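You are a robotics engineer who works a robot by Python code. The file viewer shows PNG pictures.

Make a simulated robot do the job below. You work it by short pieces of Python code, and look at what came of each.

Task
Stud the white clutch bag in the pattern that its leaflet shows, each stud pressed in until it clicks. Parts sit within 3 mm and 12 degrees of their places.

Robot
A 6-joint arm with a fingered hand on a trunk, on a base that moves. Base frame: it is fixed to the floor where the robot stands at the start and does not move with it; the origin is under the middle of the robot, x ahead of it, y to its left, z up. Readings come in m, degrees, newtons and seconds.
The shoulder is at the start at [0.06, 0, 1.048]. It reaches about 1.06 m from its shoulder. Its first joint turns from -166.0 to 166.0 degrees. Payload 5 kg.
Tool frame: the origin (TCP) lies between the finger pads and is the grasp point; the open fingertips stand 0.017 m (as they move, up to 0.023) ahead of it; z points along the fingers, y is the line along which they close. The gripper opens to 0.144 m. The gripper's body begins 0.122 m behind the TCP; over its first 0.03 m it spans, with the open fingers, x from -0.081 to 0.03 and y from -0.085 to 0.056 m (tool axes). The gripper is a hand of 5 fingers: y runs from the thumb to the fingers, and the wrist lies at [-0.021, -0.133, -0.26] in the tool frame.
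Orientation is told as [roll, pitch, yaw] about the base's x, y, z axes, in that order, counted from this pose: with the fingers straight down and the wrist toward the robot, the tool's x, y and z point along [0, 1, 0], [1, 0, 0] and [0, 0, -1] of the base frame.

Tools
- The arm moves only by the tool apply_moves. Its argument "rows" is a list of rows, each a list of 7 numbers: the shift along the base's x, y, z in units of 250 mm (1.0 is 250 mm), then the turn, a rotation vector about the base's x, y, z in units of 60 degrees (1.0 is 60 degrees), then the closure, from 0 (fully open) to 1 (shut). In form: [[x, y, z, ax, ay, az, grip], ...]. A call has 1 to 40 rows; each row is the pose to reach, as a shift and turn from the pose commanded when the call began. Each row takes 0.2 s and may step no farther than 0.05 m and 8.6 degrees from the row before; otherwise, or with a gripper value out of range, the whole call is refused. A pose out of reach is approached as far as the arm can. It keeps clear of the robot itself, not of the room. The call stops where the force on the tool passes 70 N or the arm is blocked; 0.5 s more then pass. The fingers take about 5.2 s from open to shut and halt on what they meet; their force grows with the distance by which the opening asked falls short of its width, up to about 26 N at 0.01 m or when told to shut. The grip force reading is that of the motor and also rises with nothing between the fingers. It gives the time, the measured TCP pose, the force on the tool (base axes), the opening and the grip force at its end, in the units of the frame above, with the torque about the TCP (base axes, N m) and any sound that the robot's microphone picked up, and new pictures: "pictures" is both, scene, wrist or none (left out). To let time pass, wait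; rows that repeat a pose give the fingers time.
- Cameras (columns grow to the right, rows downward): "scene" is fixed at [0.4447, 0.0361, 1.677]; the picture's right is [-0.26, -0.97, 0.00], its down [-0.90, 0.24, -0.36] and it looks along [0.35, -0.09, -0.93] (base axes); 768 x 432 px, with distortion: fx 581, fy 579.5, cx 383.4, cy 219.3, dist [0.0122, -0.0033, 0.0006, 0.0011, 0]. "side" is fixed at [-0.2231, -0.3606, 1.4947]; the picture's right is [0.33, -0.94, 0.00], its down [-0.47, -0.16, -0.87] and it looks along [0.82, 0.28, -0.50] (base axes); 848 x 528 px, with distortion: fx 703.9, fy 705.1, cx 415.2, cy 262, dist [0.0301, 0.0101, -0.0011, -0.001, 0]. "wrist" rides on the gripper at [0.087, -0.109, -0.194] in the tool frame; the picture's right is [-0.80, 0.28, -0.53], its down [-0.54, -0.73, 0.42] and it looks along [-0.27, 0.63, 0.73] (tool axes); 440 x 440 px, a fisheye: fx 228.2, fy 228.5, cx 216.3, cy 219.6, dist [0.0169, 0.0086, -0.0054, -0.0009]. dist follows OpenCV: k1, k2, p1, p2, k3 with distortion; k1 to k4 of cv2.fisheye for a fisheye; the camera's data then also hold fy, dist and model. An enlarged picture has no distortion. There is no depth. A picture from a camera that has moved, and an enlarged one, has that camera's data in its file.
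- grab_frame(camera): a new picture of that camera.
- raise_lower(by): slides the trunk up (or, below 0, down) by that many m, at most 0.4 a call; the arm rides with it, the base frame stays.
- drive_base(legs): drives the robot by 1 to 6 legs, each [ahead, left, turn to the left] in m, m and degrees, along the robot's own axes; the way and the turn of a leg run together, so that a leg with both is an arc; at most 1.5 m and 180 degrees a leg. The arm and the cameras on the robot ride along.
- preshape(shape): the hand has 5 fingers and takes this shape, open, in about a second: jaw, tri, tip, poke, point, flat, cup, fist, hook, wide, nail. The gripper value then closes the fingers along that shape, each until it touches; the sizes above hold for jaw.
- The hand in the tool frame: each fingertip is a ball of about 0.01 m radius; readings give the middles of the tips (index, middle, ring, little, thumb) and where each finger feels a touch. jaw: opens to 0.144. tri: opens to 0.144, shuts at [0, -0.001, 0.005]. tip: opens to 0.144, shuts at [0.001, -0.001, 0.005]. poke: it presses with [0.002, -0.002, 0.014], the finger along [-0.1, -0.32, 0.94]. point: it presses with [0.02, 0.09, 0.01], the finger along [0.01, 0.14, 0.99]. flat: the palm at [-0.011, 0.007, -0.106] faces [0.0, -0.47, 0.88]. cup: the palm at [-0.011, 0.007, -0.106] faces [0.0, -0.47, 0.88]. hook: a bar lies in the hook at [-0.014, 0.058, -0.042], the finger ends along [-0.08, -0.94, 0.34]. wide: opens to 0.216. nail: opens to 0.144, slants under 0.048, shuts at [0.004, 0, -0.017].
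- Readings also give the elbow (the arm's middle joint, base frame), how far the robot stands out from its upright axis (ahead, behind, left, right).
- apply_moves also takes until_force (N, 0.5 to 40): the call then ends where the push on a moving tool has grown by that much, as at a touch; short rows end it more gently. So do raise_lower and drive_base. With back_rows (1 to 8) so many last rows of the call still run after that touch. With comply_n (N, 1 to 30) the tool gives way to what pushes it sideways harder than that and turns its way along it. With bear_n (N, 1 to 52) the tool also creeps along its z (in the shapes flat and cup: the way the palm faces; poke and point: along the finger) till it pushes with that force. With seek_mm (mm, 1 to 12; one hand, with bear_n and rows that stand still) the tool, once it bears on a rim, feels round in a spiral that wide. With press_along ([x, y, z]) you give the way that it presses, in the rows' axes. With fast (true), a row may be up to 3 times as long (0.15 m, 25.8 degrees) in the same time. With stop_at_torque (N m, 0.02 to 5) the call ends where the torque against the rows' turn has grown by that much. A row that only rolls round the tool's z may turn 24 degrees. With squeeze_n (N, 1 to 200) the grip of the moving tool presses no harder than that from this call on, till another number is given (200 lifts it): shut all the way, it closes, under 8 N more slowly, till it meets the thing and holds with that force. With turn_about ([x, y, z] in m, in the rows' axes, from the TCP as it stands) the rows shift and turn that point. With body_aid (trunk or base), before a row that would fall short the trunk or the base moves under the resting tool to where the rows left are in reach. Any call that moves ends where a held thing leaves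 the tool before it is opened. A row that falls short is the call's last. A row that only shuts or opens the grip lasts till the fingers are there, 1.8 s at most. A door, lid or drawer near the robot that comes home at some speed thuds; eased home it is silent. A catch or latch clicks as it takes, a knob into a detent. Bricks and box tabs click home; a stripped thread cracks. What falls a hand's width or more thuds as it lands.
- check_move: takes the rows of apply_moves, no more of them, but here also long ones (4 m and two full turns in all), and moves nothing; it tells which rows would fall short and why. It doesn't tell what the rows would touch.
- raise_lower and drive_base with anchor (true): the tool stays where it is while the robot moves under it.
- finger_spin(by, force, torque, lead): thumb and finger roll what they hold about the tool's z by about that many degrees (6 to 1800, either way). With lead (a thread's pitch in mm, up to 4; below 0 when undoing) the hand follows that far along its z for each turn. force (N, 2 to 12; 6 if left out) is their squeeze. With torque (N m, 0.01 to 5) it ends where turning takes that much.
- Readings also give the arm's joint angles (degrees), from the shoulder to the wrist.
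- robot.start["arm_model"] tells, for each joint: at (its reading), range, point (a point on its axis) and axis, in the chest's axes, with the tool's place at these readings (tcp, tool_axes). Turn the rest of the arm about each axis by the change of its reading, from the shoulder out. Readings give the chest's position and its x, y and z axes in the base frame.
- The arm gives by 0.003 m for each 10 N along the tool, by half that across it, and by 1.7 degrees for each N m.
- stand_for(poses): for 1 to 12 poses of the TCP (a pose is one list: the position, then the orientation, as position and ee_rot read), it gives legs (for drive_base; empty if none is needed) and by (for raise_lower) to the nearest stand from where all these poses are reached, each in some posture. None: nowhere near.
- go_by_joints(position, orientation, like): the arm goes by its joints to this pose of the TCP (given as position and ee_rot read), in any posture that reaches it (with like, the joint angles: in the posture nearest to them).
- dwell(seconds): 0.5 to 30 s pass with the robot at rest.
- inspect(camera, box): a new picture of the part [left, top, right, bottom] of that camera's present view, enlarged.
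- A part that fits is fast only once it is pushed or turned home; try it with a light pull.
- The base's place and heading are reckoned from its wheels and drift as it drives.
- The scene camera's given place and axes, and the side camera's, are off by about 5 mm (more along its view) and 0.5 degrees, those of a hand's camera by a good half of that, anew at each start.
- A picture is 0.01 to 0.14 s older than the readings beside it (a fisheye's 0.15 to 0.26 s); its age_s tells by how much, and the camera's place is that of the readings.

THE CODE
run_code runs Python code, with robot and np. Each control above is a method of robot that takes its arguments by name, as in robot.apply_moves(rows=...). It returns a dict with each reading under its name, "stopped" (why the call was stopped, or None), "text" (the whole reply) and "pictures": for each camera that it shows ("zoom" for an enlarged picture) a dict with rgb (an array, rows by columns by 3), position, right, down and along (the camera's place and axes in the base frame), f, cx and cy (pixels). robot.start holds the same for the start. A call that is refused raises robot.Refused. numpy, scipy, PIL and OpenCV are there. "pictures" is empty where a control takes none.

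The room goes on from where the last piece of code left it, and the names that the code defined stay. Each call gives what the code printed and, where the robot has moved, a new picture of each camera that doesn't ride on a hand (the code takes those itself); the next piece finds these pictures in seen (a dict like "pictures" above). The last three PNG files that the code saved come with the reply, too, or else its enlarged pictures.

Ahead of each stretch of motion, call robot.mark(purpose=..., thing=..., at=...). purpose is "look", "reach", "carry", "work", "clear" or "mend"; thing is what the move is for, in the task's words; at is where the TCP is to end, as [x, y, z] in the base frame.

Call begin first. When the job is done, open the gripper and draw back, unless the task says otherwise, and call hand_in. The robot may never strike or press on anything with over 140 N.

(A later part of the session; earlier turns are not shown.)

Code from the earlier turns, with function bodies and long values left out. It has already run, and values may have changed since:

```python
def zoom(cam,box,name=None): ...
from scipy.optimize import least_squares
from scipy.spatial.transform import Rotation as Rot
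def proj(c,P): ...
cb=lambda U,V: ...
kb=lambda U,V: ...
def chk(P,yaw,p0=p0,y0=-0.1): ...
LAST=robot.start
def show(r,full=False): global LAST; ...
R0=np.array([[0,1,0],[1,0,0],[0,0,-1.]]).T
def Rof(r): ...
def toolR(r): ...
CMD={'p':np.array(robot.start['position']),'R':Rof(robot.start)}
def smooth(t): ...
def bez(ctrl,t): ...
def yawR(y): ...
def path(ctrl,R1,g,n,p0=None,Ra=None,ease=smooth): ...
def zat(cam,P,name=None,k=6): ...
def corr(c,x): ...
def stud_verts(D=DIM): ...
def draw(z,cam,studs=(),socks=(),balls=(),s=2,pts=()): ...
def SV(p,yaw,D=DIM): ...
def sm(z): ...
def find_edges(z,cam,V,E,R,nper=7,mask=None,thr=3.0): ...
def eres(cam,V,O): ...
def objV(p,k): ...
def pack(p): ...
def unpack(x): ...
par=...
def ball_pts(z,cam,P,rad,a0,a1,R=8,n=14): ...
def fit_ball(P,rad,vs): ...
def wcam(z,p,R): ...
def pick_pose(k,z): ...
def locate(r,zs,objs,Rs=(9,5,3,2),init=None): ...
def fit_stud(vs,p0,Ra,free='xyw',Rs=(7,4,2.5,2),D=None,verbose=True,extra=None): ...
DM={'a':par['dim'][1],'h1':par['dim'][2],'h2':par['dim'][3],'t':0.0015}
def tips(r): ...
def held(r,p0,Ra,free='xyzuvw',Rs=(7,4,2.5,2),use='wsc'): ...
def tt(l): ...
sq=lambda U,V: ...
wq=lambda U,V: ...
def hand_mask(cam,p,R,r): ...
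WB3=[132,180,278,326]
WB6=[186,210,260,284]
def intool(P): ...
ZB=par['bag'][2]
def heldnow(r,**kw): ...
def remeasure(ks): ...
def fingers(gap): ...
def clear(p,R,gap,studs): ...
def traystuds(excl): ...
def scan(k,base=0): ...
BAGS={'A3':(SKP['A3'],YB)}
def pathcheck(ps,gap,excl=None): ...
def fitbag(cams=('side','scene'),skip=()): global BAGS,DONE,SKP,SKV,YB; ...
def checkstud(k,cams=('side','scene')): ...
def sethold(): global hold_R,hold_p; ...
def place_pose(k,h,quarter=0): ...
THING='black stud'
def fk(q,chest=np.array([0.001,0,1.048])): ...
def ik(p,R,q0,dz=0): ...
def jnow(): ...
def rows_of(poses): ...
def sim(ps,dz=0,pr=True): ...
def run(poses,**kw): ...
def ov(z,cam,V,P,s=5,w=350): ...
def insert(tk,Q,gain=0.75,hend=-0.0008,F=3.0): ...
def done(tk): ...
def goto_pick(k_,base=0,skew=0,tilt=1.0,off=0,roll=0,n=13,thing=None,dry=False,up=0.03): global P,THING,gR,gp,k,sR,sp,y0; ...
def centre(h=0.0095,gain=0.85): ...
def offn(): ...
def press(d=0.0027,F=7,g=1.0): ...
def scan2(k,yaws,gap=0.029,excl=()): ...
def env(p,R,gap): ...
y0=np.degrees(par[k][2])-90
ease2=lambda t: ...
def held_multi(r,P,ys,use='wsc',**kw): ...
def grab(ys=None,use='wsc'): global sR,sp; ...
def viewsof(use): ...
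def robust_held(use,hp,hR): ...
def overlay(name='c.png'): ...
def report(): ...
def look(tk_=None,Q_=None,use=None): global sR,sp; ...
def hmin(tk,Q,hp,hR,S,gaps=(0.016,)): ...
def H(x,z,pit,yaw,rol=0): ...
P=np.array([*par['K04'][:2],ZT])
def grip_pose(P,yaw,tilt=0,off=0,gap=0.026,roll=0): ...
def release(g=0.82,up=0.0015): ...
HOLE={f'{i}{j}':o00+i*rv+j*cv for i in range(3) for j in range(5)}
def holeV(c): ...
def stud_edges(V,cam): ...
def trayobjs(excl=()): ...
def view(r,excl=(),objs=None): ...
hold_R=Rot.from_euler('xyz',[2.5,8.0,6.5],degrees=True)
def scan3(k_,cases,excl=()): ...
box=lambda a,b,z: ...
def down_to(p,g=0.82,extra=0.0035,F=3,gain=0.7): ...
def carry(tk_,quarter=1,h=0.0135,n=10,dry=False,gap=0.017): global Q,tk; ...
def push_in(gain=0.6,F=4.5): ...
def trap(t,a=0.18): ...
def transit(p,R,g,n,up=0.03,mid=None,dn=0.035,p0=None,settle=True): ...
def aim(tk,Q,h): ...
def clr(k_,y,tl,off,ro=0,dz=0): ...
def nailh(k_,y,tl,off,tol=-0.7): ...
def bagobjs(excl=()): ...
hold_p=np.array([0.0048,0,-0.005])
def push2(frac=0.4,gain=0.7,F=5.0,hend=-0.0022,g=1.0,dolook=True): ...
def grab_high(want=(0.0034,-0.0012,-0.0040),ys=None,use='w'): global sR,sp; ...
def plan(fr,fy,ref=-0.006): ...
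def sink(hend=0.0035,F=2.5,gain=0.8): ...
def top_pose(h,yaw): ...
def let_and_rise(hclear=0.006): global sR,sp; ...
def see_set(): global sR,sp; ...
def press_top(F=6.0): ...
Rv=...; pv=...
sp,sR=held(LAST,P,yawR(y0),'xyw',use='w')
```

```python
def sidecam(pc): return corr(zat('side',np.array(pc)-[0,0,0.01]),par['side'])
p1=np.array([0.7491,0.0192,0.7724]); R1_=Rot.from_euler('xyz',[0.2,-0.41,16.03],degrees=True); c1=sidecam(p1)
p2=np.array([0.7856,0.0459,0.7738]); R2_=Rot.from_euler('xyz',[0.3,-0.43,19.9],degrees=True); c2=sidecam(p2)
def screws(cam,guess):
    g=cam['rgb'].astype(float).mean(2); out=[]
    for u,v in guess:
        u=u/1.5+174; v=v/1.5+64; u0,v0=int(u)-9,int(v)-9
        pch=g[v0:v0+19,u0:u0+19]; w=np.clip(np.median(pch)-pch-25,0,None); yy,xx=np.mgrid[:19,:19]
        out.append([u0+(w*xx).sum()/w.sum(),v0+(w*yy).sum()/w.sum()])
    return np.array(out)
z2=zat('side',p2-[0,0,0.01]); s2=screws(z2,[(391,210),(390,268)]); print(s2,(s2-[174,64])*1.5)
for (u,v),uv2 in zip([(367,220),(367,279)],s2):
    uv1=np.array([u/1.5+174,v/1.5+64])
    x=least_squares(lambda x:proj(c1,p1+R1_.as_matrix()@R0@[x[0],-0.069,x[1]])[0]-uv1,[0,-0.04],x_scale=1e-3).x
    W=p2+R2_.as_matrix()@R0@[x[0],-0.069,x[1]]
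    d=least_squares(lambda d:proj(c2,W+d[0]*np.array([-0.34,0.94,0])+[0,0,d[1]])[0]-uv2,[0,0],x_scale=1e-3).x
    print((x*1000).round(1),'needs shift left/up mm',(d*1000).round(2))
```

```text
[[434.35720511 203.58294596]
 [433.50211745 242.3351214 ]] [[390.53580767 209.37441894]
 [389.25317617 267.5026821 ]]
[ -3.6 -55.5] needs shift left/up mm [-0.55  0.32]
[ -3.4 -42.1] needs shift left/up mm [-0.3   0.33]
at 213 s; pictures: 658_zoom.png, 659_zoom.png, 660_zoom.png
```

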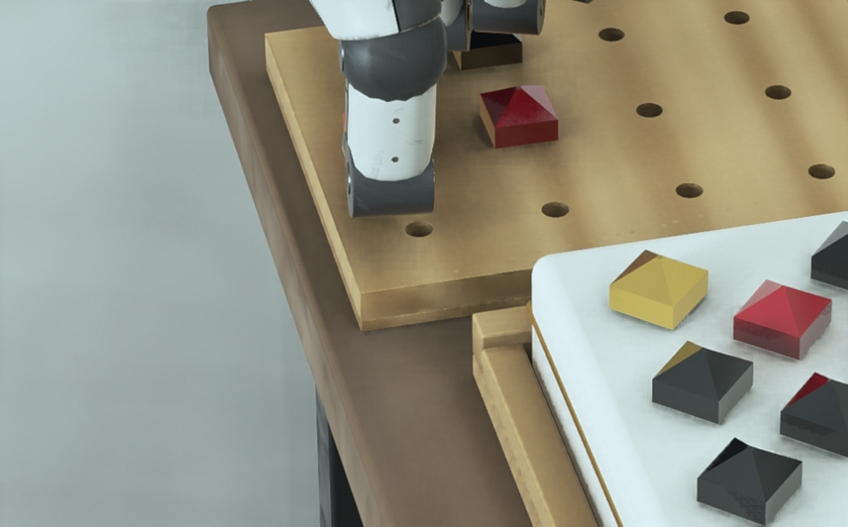

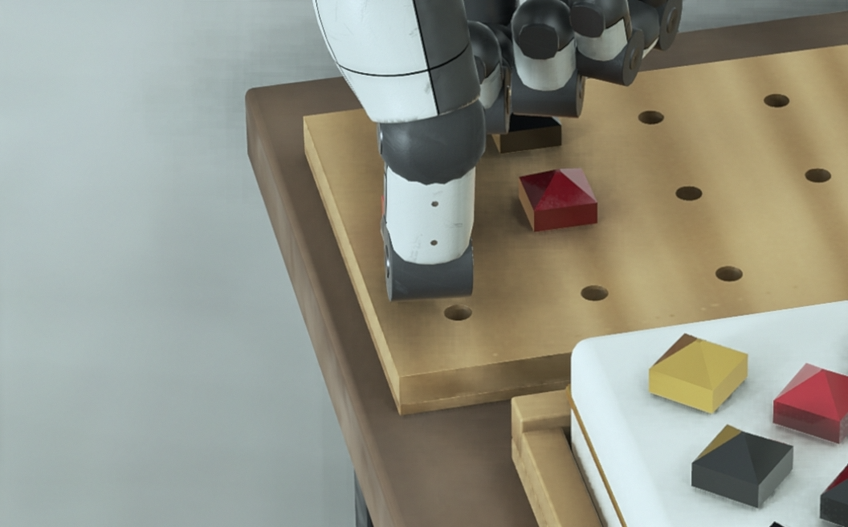

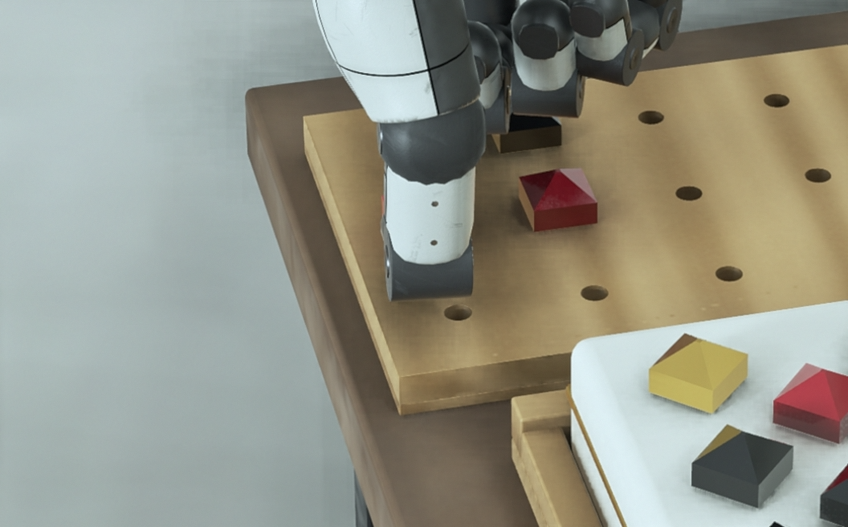

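```python
r=grab_high(want=(0.0028,-0.0010,-0.0038),ys=(y0,y0-3,y0-6,y0-9))
held(LAST,sp,sR,'xyzuvw',Rs=(3,2),use='w')
print('off hole',((sp-HOLE['10'])*1000).round(1), hmin('B2',1,hold_p,hold_R,BAGS,gaps=(0.0135,)))
```

```text
time_s: 214.3 | position: [0.7873, 0.0445, 0.7692] | ee_rot: [-0.1, -0.6, 20.1] | force: [0.3, -0.6, 0.8] | ft_torque: [-0.03, 0.03, 0.0] | finger_gap: 0.0153 | grasp_force: 4.6 | fingertips: [[0.0035, 0.0172, -0.0155], [-0.0115, -0.0056, -0.0741], [-0.0354, -0.0105, -0.0844], [-0.0515, -0.011, -0.0935], [0.0033, -0.0192, -0.0177]] | touch: [[0.0004, 0.0097, -0.0094], -, -, -, [0.0043, -0.0114, -0.0129]] | joints allow a turn about the tool's z of: [0.0, -70.0]
seen TCP [0.7862 0.0459 0.7691] [-0.06 -0.74 19.49] n 33 med 0.58 | minus cmd [-0.61  1.1   0.1 ] minus read [-1.05  1.41 -0.08]
stud [0.7847 0.0487 0.7745] [ 0.   0.  27.6] n [66] med 0.18 inl 60
 in tool [ 3.12 -0.46 -5.38] [0.2 0.7 8.1]
stud [0.7853 0.0486 0.7739] [-0.3 -0.8 27.7] n [65] med 0.08 inl 61
 in tool [ 2.84  0.02 -4.83] [-0.1 -0.   8.2]
off hole [-0.9  1.7  0. ] 6.75
at 214 s; pictures: scene, side, a.png, b.png, c.png
```

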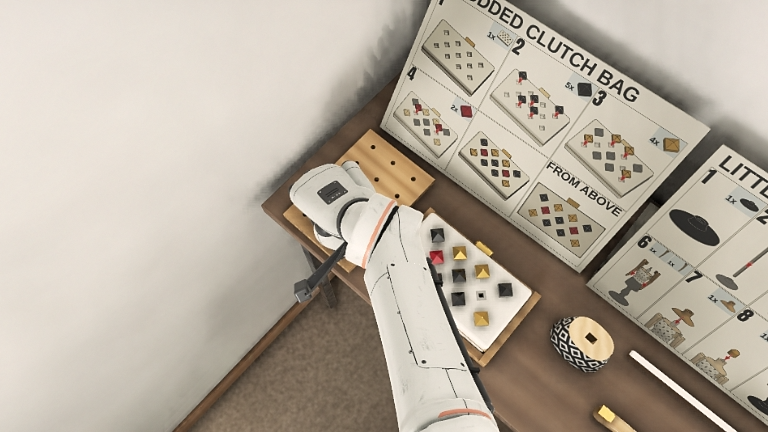

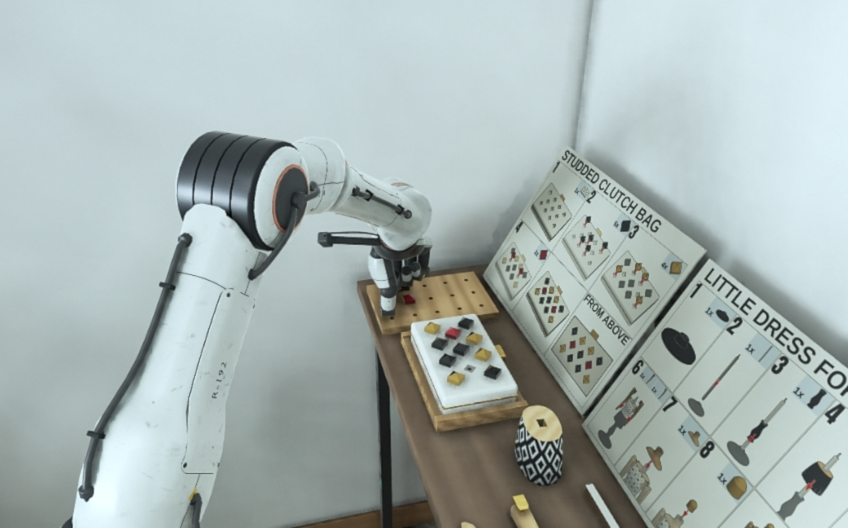

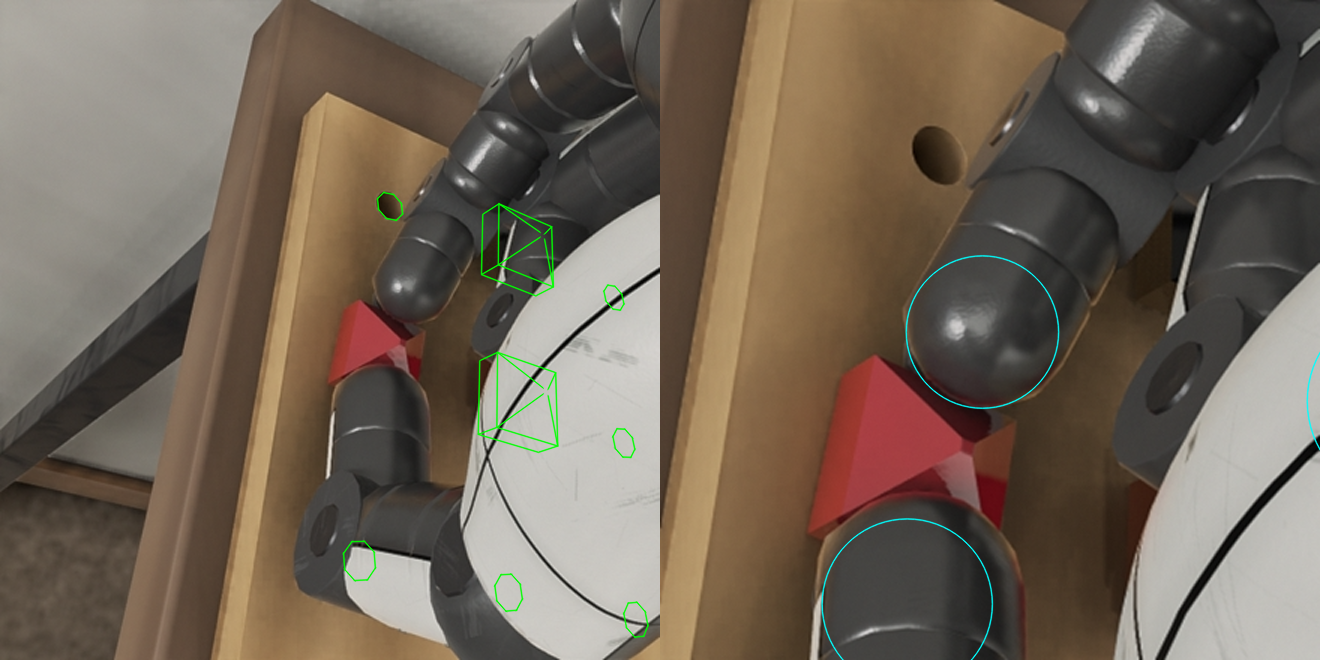

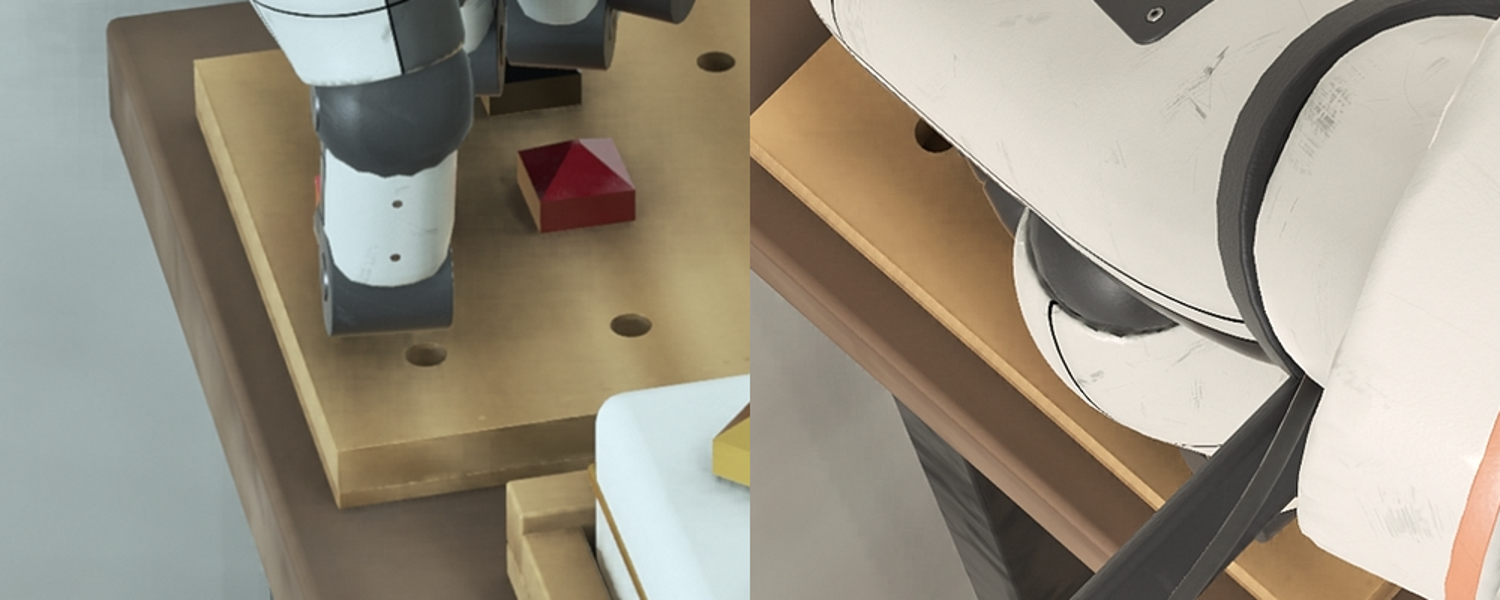

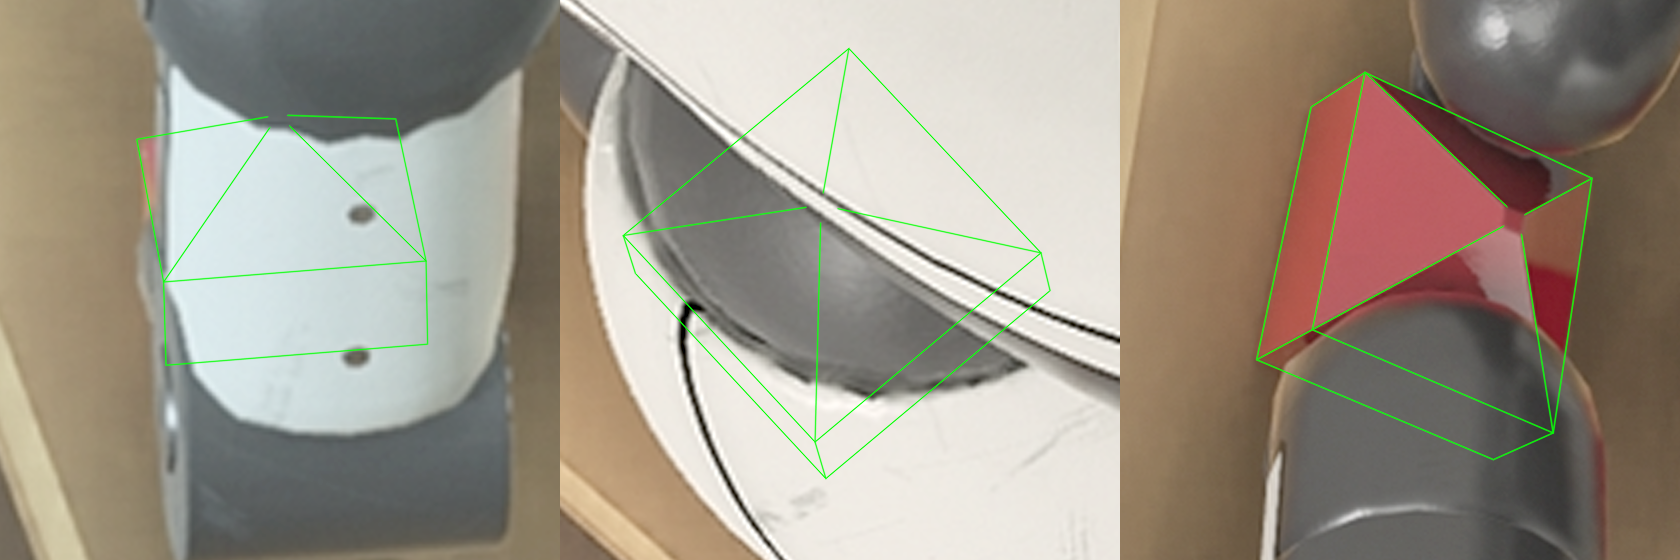

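```python
hold_p=np.array([0.0024,-0.0009,-0.0048]); pv=pv+[0.0003,-0.0006,-0.0003]
r=carry('B2',1,h=0.0138,n=11,gap=0.015)
print(hmin('B2',1,hold_p,hold_R,BAGS,gaps=(0.0135,)))
for fr in (0,0.3,0.65,1): print(fr,[(fy,plan(fr,fy)[3]) for fy in (0,0.5,1)])
```

```text
clear [14, 15, 17, 22, 28, 36, 46, 46, 48, 42, 38, 38, 34, 28, 21, 15, 11, 9, 8, 8, 8] step 0.044
21 [   2.   27.   85.   13.   30. -140.    0.  248.] [ 29.  36.  88.  26.  89. -53.   0. 387.]
shank over set studs [29, 27, 21, 14]
time_s: 218.6 | position: [0.6138, -0.1568, 0.8202] | ee_rot: [0.0, -0.7, 70.5] | force: [0.3, 0.6, -0.1] | ft_torque: [-0.01, -0.01, 0.0] | finger_gap: 0.0146 | grasp_force: 4.9 | fingertips: [[0.0035, 0.0172, -0.0155], [-0.0117, -0.0041, -0.08], [-0.0366, -0.007, -0.0909], [-0.0516, -0.0089, -0.0975], [0.0033, -0.0192, -0.0177]] | touch: [[-0.0008, 0.0098, -0.0076], -, -, -, [-0.0016, -0.0108, -0.0078]] | joints allow a turn about the tool's z of: [70.0, -30.0]
seen TCP [ 0.6139 -0.1582  0.8201] [ 0.02 -0.74 70.51] n 201 med 0.16 | minus cmd [ 0.12 -0.01 -0.52] minus read [ 0.1  -1.45 -0.09]
stud [ 0.6107 -0.158   0.8245] [-2.7 -1.7 76.5] n [62, 60, 62] med 0.34 inl 121
 in tool [ 3.06 -0.75 -4.43] [-2.6 -1.   6. ]
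stud [ 0.6111 -0.158   0.8248] [-4.4 -2.5 76.5] n [66, 63] med 0.12 inl 109
 in tool [ 2.75 -0.6  -4.68] [-4.4 -1.7  6. ]
OFF [ 0.08  0.08 14.37] shank tip [0.67 0.25 7.4 ] [-4.4 -2.5 -1.9]
6.0
0 [(0, [(5.5, 'A3'), (6.5, 'A3')]), (0.5, [(6.0, 'A3'), (6.75, 'A3')]), (1, [(6.25, 'A3'), (7.0, 'A3')])]
0.3 [(0, [(5.5, 'A3'), (6.25, 'A3')]), (0.5, [(5.75, 'A3'), (6.5, 'A3')]), (1, [(6.0, 'A3'), (6.75, 'A3')])]
0.65 [(0, [(5.0, 'A3'), (6.5, 'C2')]), (0.5, [(5.25, 'A3'), (6.75, 'C2')]), (1, [(5.5, 'A3'), (7.0, 'C2')])]
1 [(0, [(5.5, 'C2'), (7.0, 'C2')]), (0.5, [(5.75, 'C2'), (7.25, 'C2')]), (1, [(6.0, 'C2'), (7.25, 'C2')])]
at 219 s; pictures: scene, side, a.png, b.png, c.png
```

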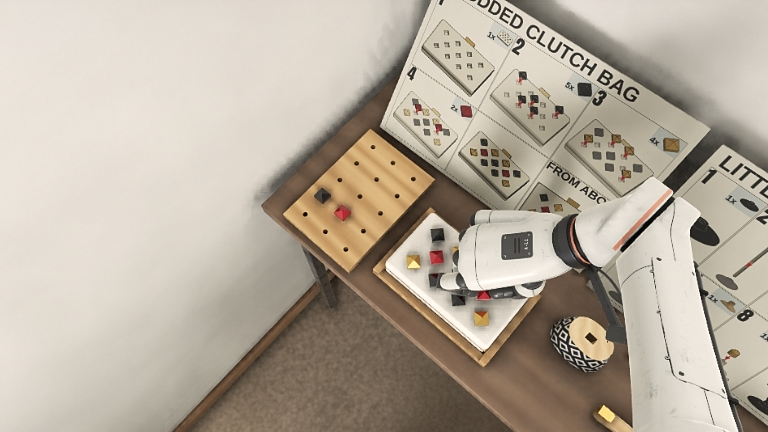

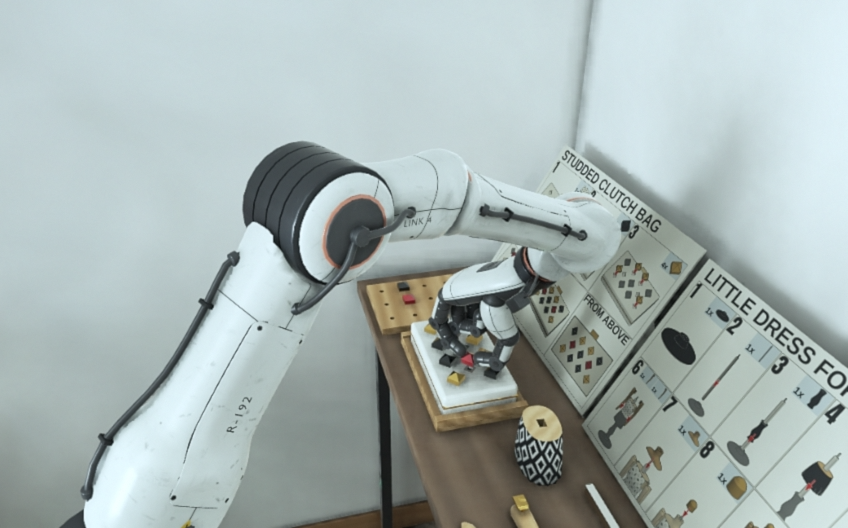

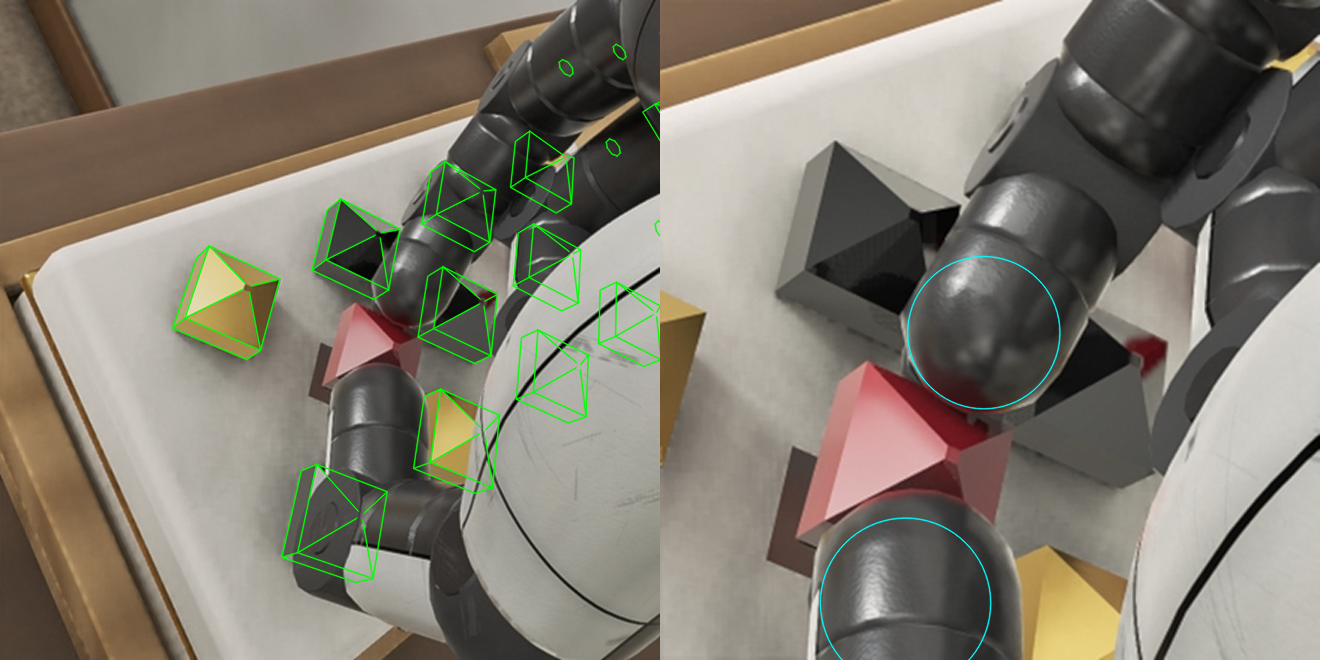

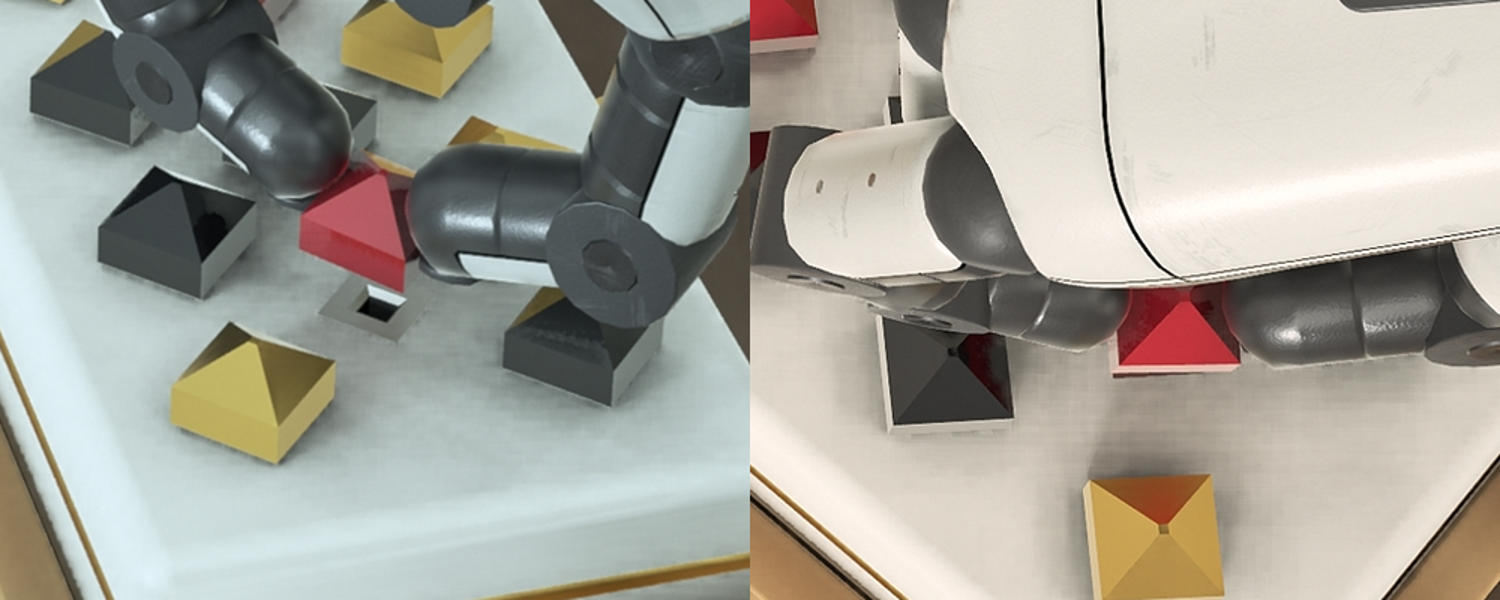

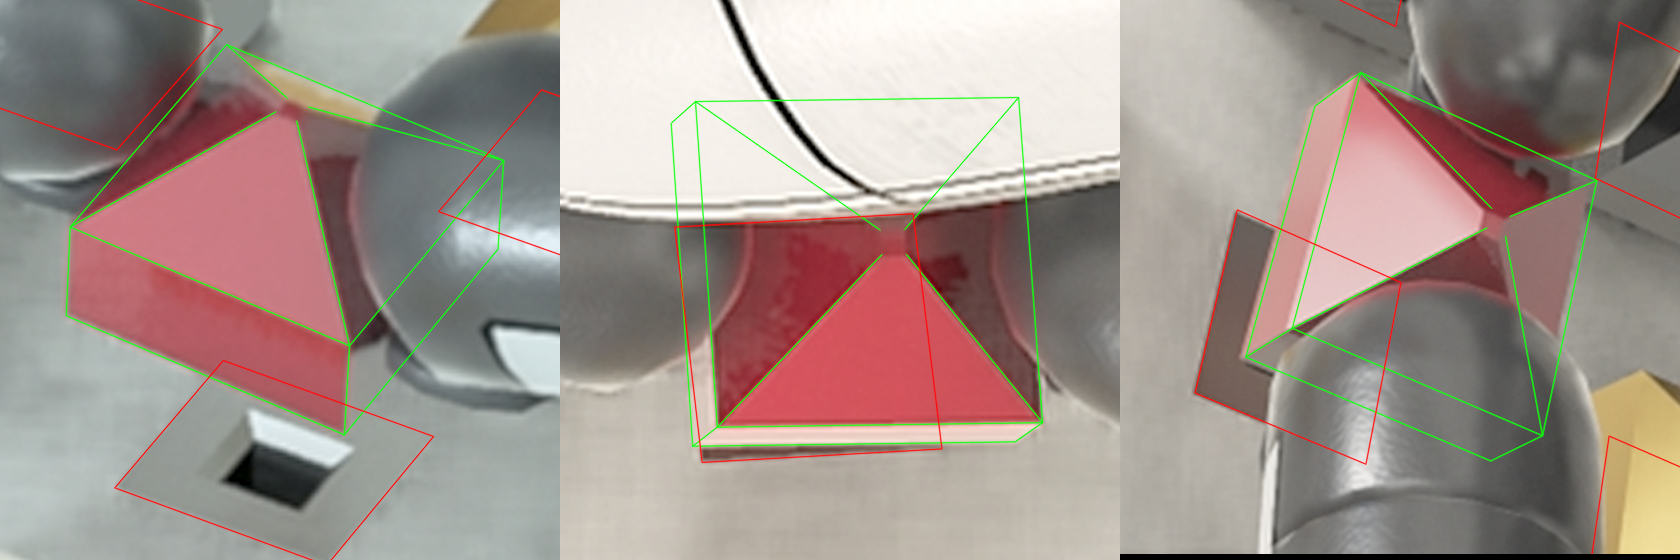

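```python
tcp,dR,h0,o_=plan(0.6,0.0)
q=CMD['p']+(tcp-pv); a=CMD['p'].copy(); Ra=CMD['R']; dv=dR.as_rotvec()
ps=[(a+(q-a)*f+[0,0,h-h0],Rot.from_rotvec(dv*f)*Ra,1.0) for f,h in ((0.5,0.0125),(1,0.0105),(1,0.0088),(1,0.0074),(1,0.0061),(1,0.0049),(1,0.0038))]
robot.mark(purpose='carry',thing=THING,at=[float(x) for x in ps[-1][0]])
r=run(ps,until_force=3.0); look()
```

```text
time_s: 220.7 | position: [0.614, -0.158, 0.8115] | ee_rot: [2.2, 0.8, 70.6] | force: [0.7, -0.2, -0.6] | ft_torque: [0.0, -0.03, 0.02] | finger_gap: 0.0147 | grasp_force: 5.2 | fingertips: [[0.0035, 0.0172, -0.0155], [-0.0117, -0.0041, -0.08], [-0.0366, -0.007, -0.0909], [-0.0516, -0.0089, -0.0975], [0.0033, -0.0192, -0.0177]] | touch: [[-0.0018, 0.01, -0.008], -, -, -, [-0.0019, -0.0132, -0.008]] | joints allow a turn about the tool's z of: [70.0, -30.0] | stopped in row 7: the force on the tool changed by as much as was asked; the commanded pose now lies on the row's line, as far along as the tool got
seen TCP [ 0.6137 -0.1588  0.811 ] [ 1.79  1.05 70.39] n 189 med 0.2 | minus cmd [-0.32 -0.78 -0.53] minus read [-0.32 -0.78 -0.53]
stud [ 0.6109 -0.1584  0.8152] [-2.2 -1.3 76.3] n [63, 61, 71] med 0.19 inl 176
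 in tool [ 2.92 -0.67 -4.12] [-4.1 -2.1  6. ]
stud [ 0.6108 -0.1584  0.8153] [-2.  -1.4 76.3] n [61, 74] med 0.12 inl 111
 in tool [ 2.95 -0.62 -4.2 ] [-3.9 -2.3  5.9]
OFF [-0.17 -0.32  4.86] shank tip [ 0.11 -0.21 -2.13] [-2.  -1.4 -2.1]
at 221 s; pictures: scene, side, a.png, b.png, c.png
```

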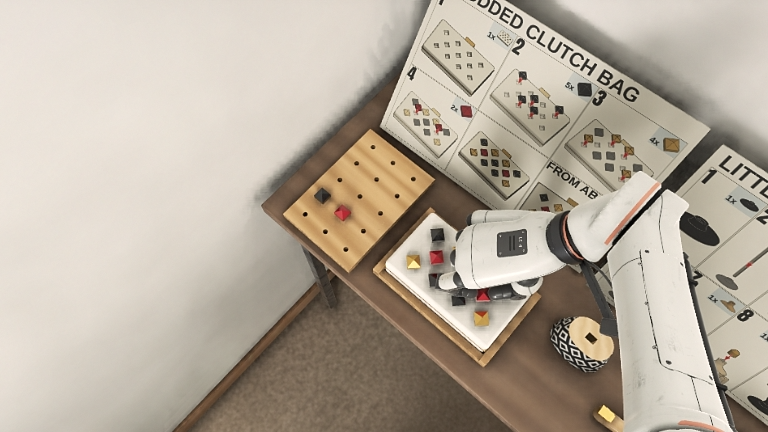

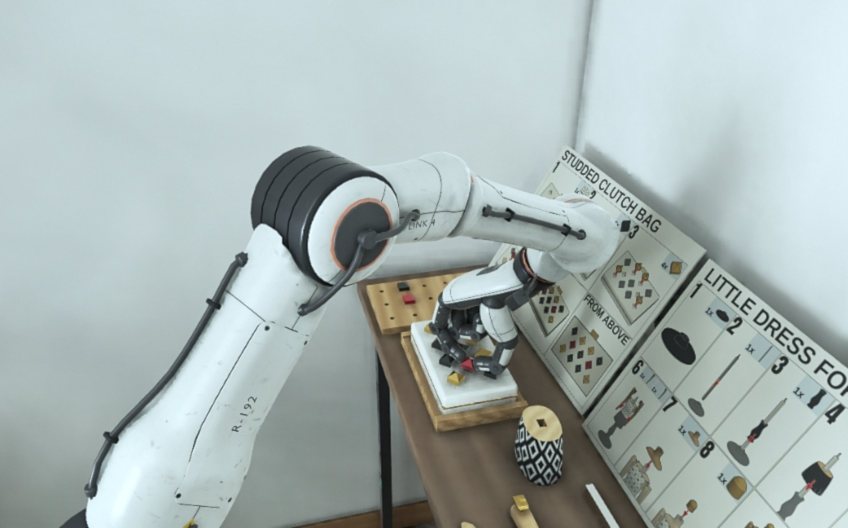

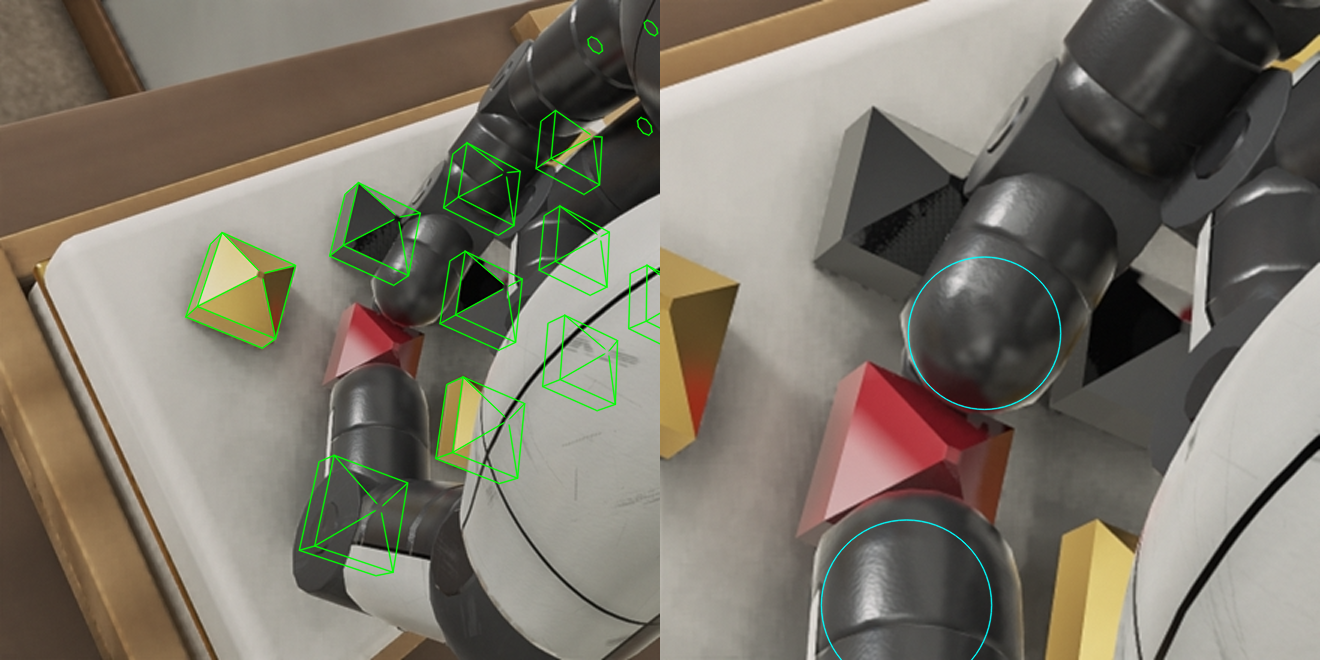

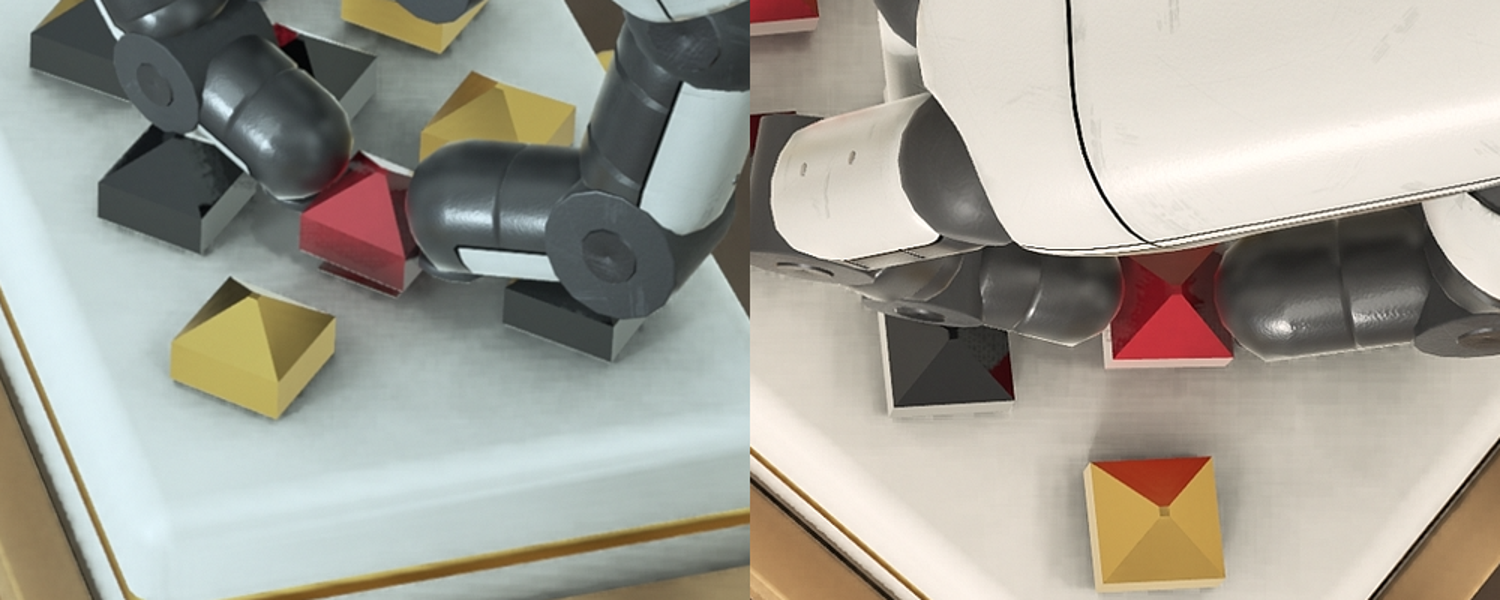

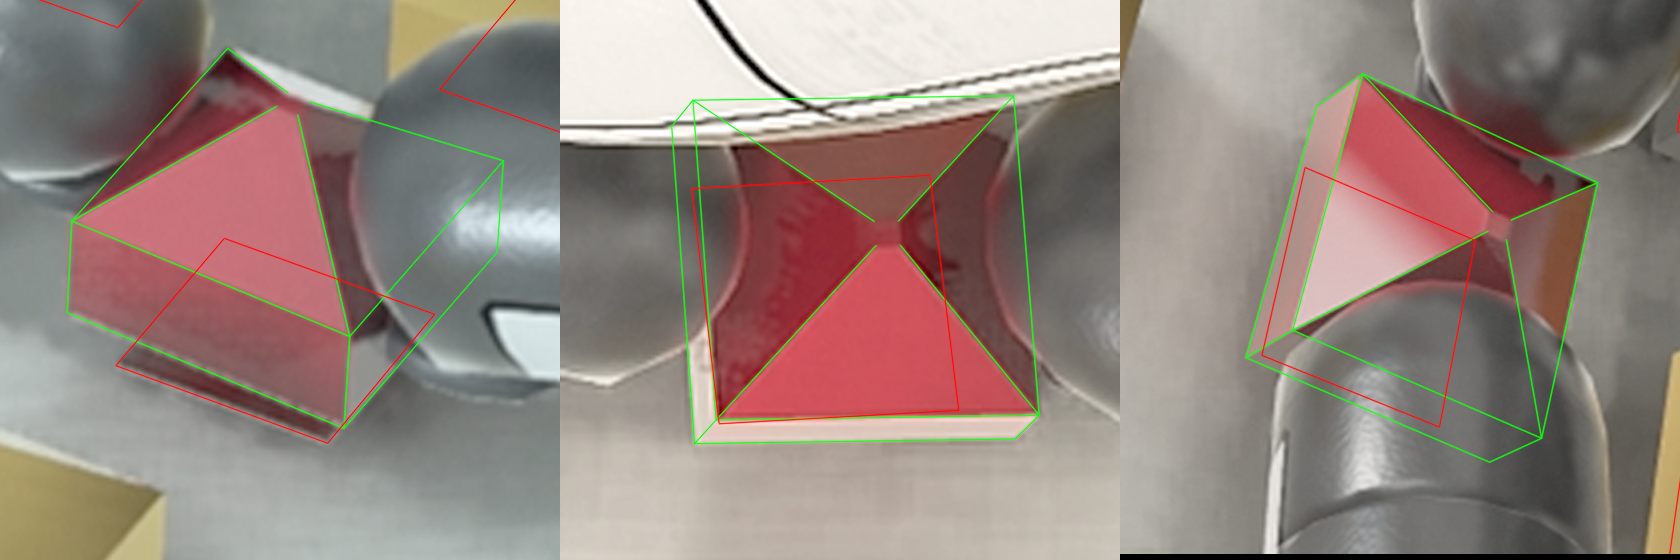

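```python
r=let_and_rise(hclear=0.0055)
```

```text
time_s: 223.0 | position: [0.6152, -0.1574, 0.8238] | ee_rot: [0.1, 0.1, 70.5] | force: [0.0, 0.0, 0.5] | ft_torque: [0.0, -0.01, -0.02] | finger_gap: 0.0 | grasp_force: 2.5 | fingertips: [[0.0054, 0.0086, -0.0157], [-0.0119, -0.0047, -0.0672], [-0.0352, -0.0103, -0.0777], [-0.0512, -0.0108, -0.0881], [0.0028, -0.0116, -0.0168]] | joints allow a turn about the tool's z of: [70.0, -30.0]
seen TCP [ 0.6149 -0.1584  0.8238] [ 0.03  0.23 70.4 ] n 212 med 0.15 | minus cmd [ 0.09 -0.98 -0.89] minus read [-0.34 -1.    0.03]
stud [ 0.611  -0.1582  0.8121] [ 0.3  0.6 73.2] n [54, 85, 32] med 0.31 inl 113
 in tool [ 3.73 -1.06 11.7 ] [0.3 0.4 2.8]
OFF [-0.04 -0.16  1.73] shank tip [-0.1  -0.22 -5.27] [ 0.3  0.6 -5.2]
apex in tool [ 3.7 -1.  -3.1]
at 223 s; pictures: scene, side, a.png, b.png, c.png
```

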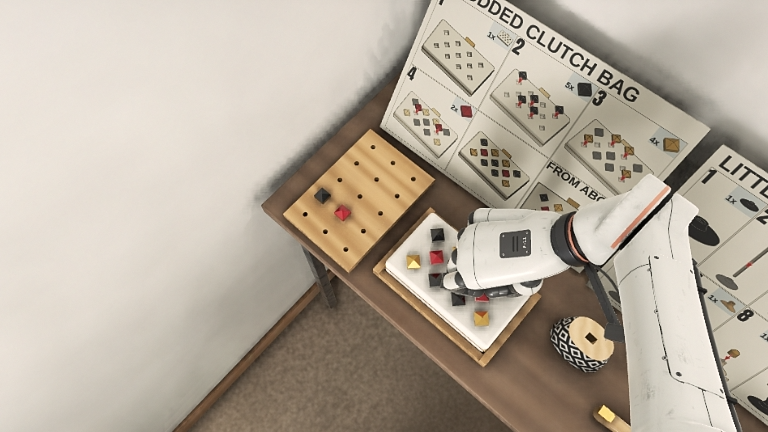

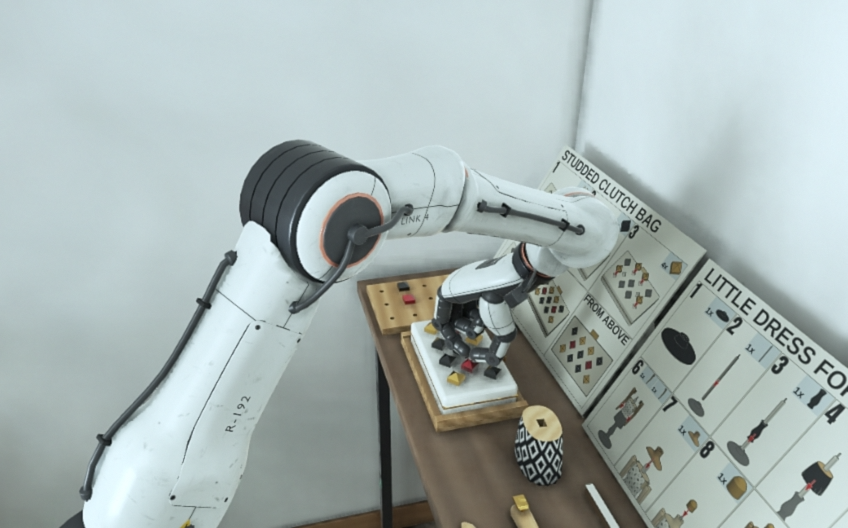

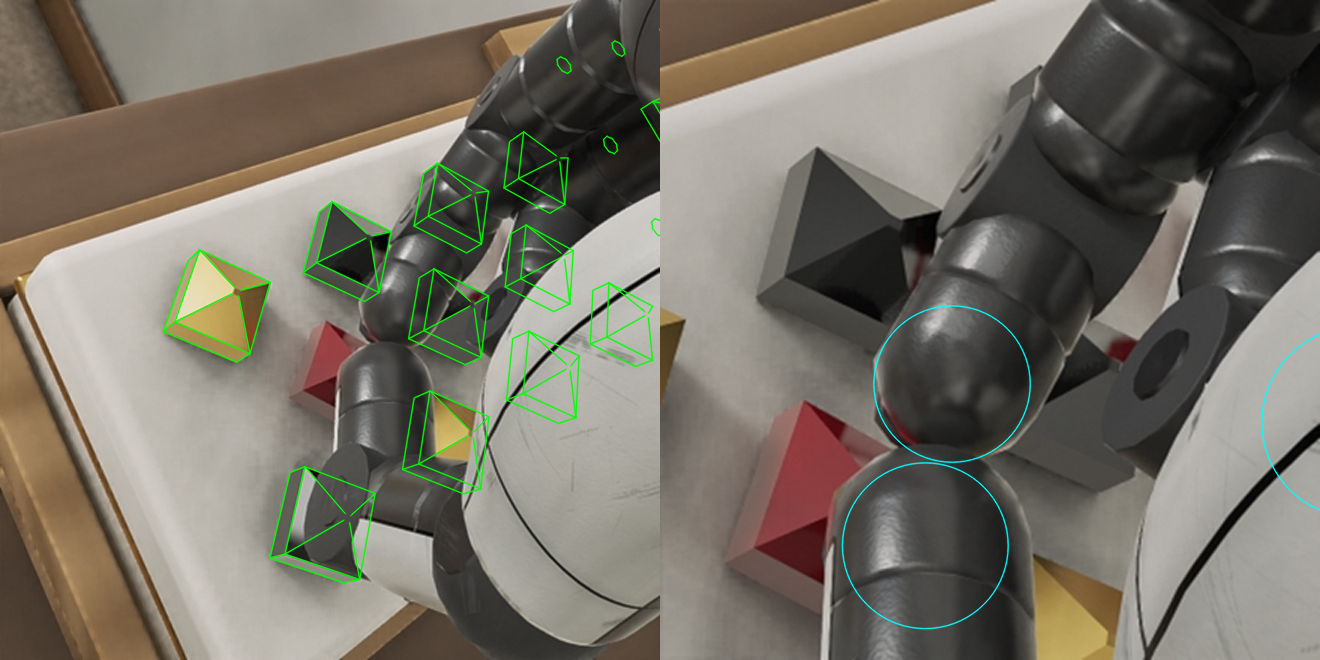

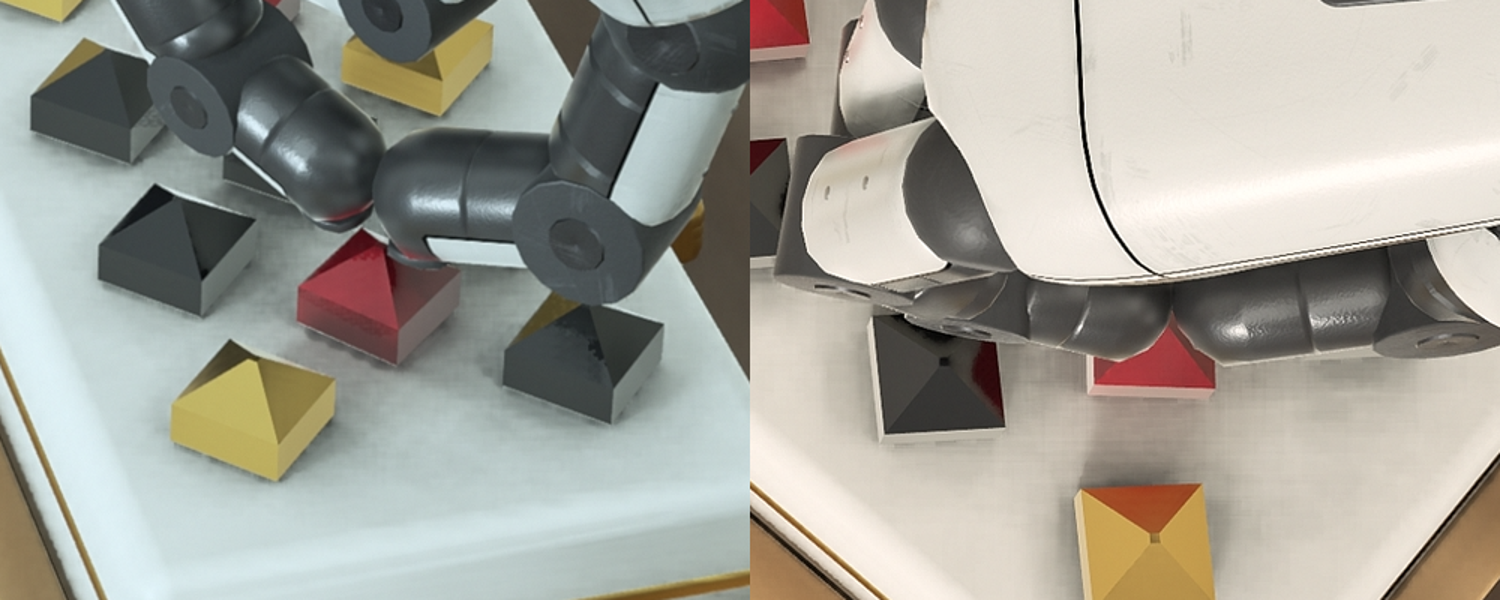

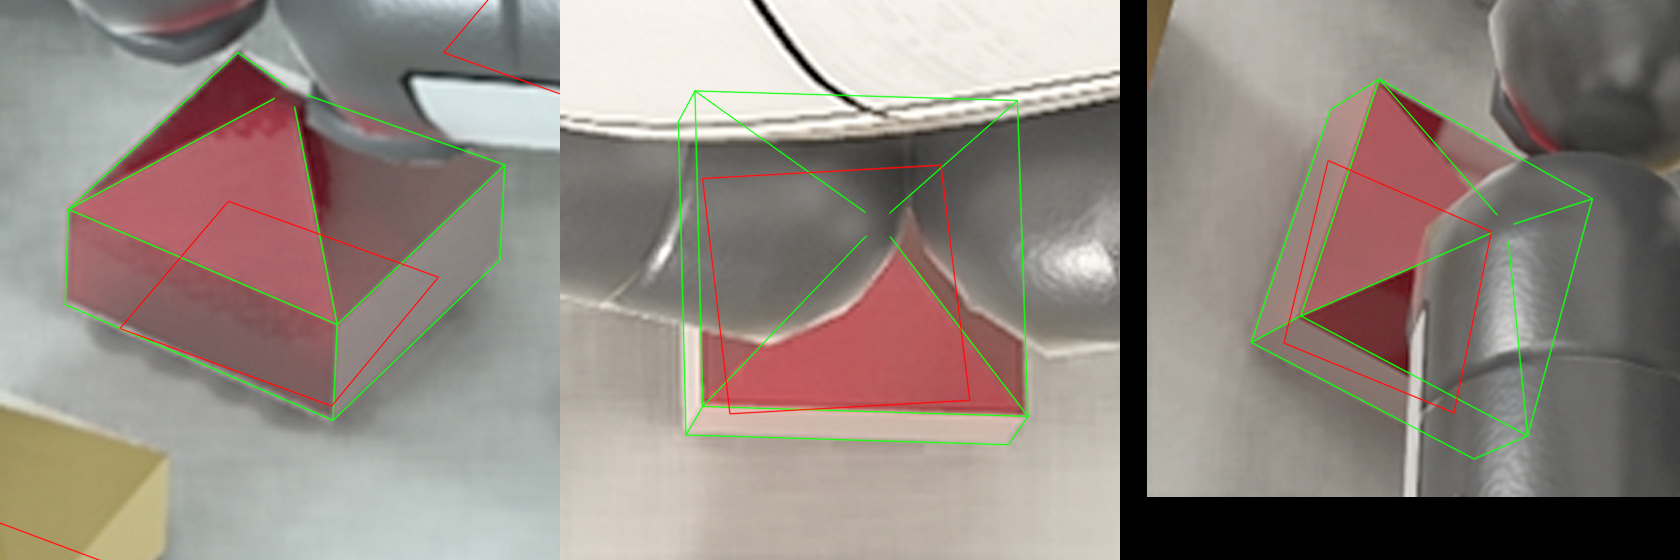

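```python
r=press_top(F=6.5)
```

```text
clear {'A3': np.float64(5.8), 'C2': np.float64(6.9)} 9.8
time_s: 224.9 | position: [0.6138, -0.1573, 0.8181] | ee_rot: [0.1, 0.1, 70.5] | force: [1.1, 0.9, 4.3] | ft_torque: [0.02, 0.0, -0.02] | finger_gap: 0.0 | grasp_force: 4.6 | fingertips: [[0.0057, 0.0061, -0.0173], [-0.0124, -0.0055, -0.0778], [-0.0357, -0.008, -0.0884], [-0.0515, -0.0083, -0.0954], [0.0029, -0.0107, -0.0199]] | joints allow a turn about the tool's z of: [70.0, -30.0] | heard: snap
seen TCP [ 0.6145 -0.1581  0.8165] [ 0.17  0.21 70.39] n 183 med 0.14 | minus cmd [-0.29 -1.15  1.51] minus read [ 0.75 -0.75 -1.63]
stud [ 0.6109 -0.1581  0.8112] [-0.9 -0.1 73.2] n [40, 66, 23] med 0.39 inl 102
 in tool [ 3.36 -1.25  5.25] [-1.1 -0.3  2.8]
OFF [-0.07 -0.08  0.83] shank tip [ 0.05 -0.09 -6.17] [-0.9 -0.1 -5.2]
apex in tool [ 3.6 -1.4 -9.5]
at 225 s; pictures: scene, side, a.png, b.png, c.png
```

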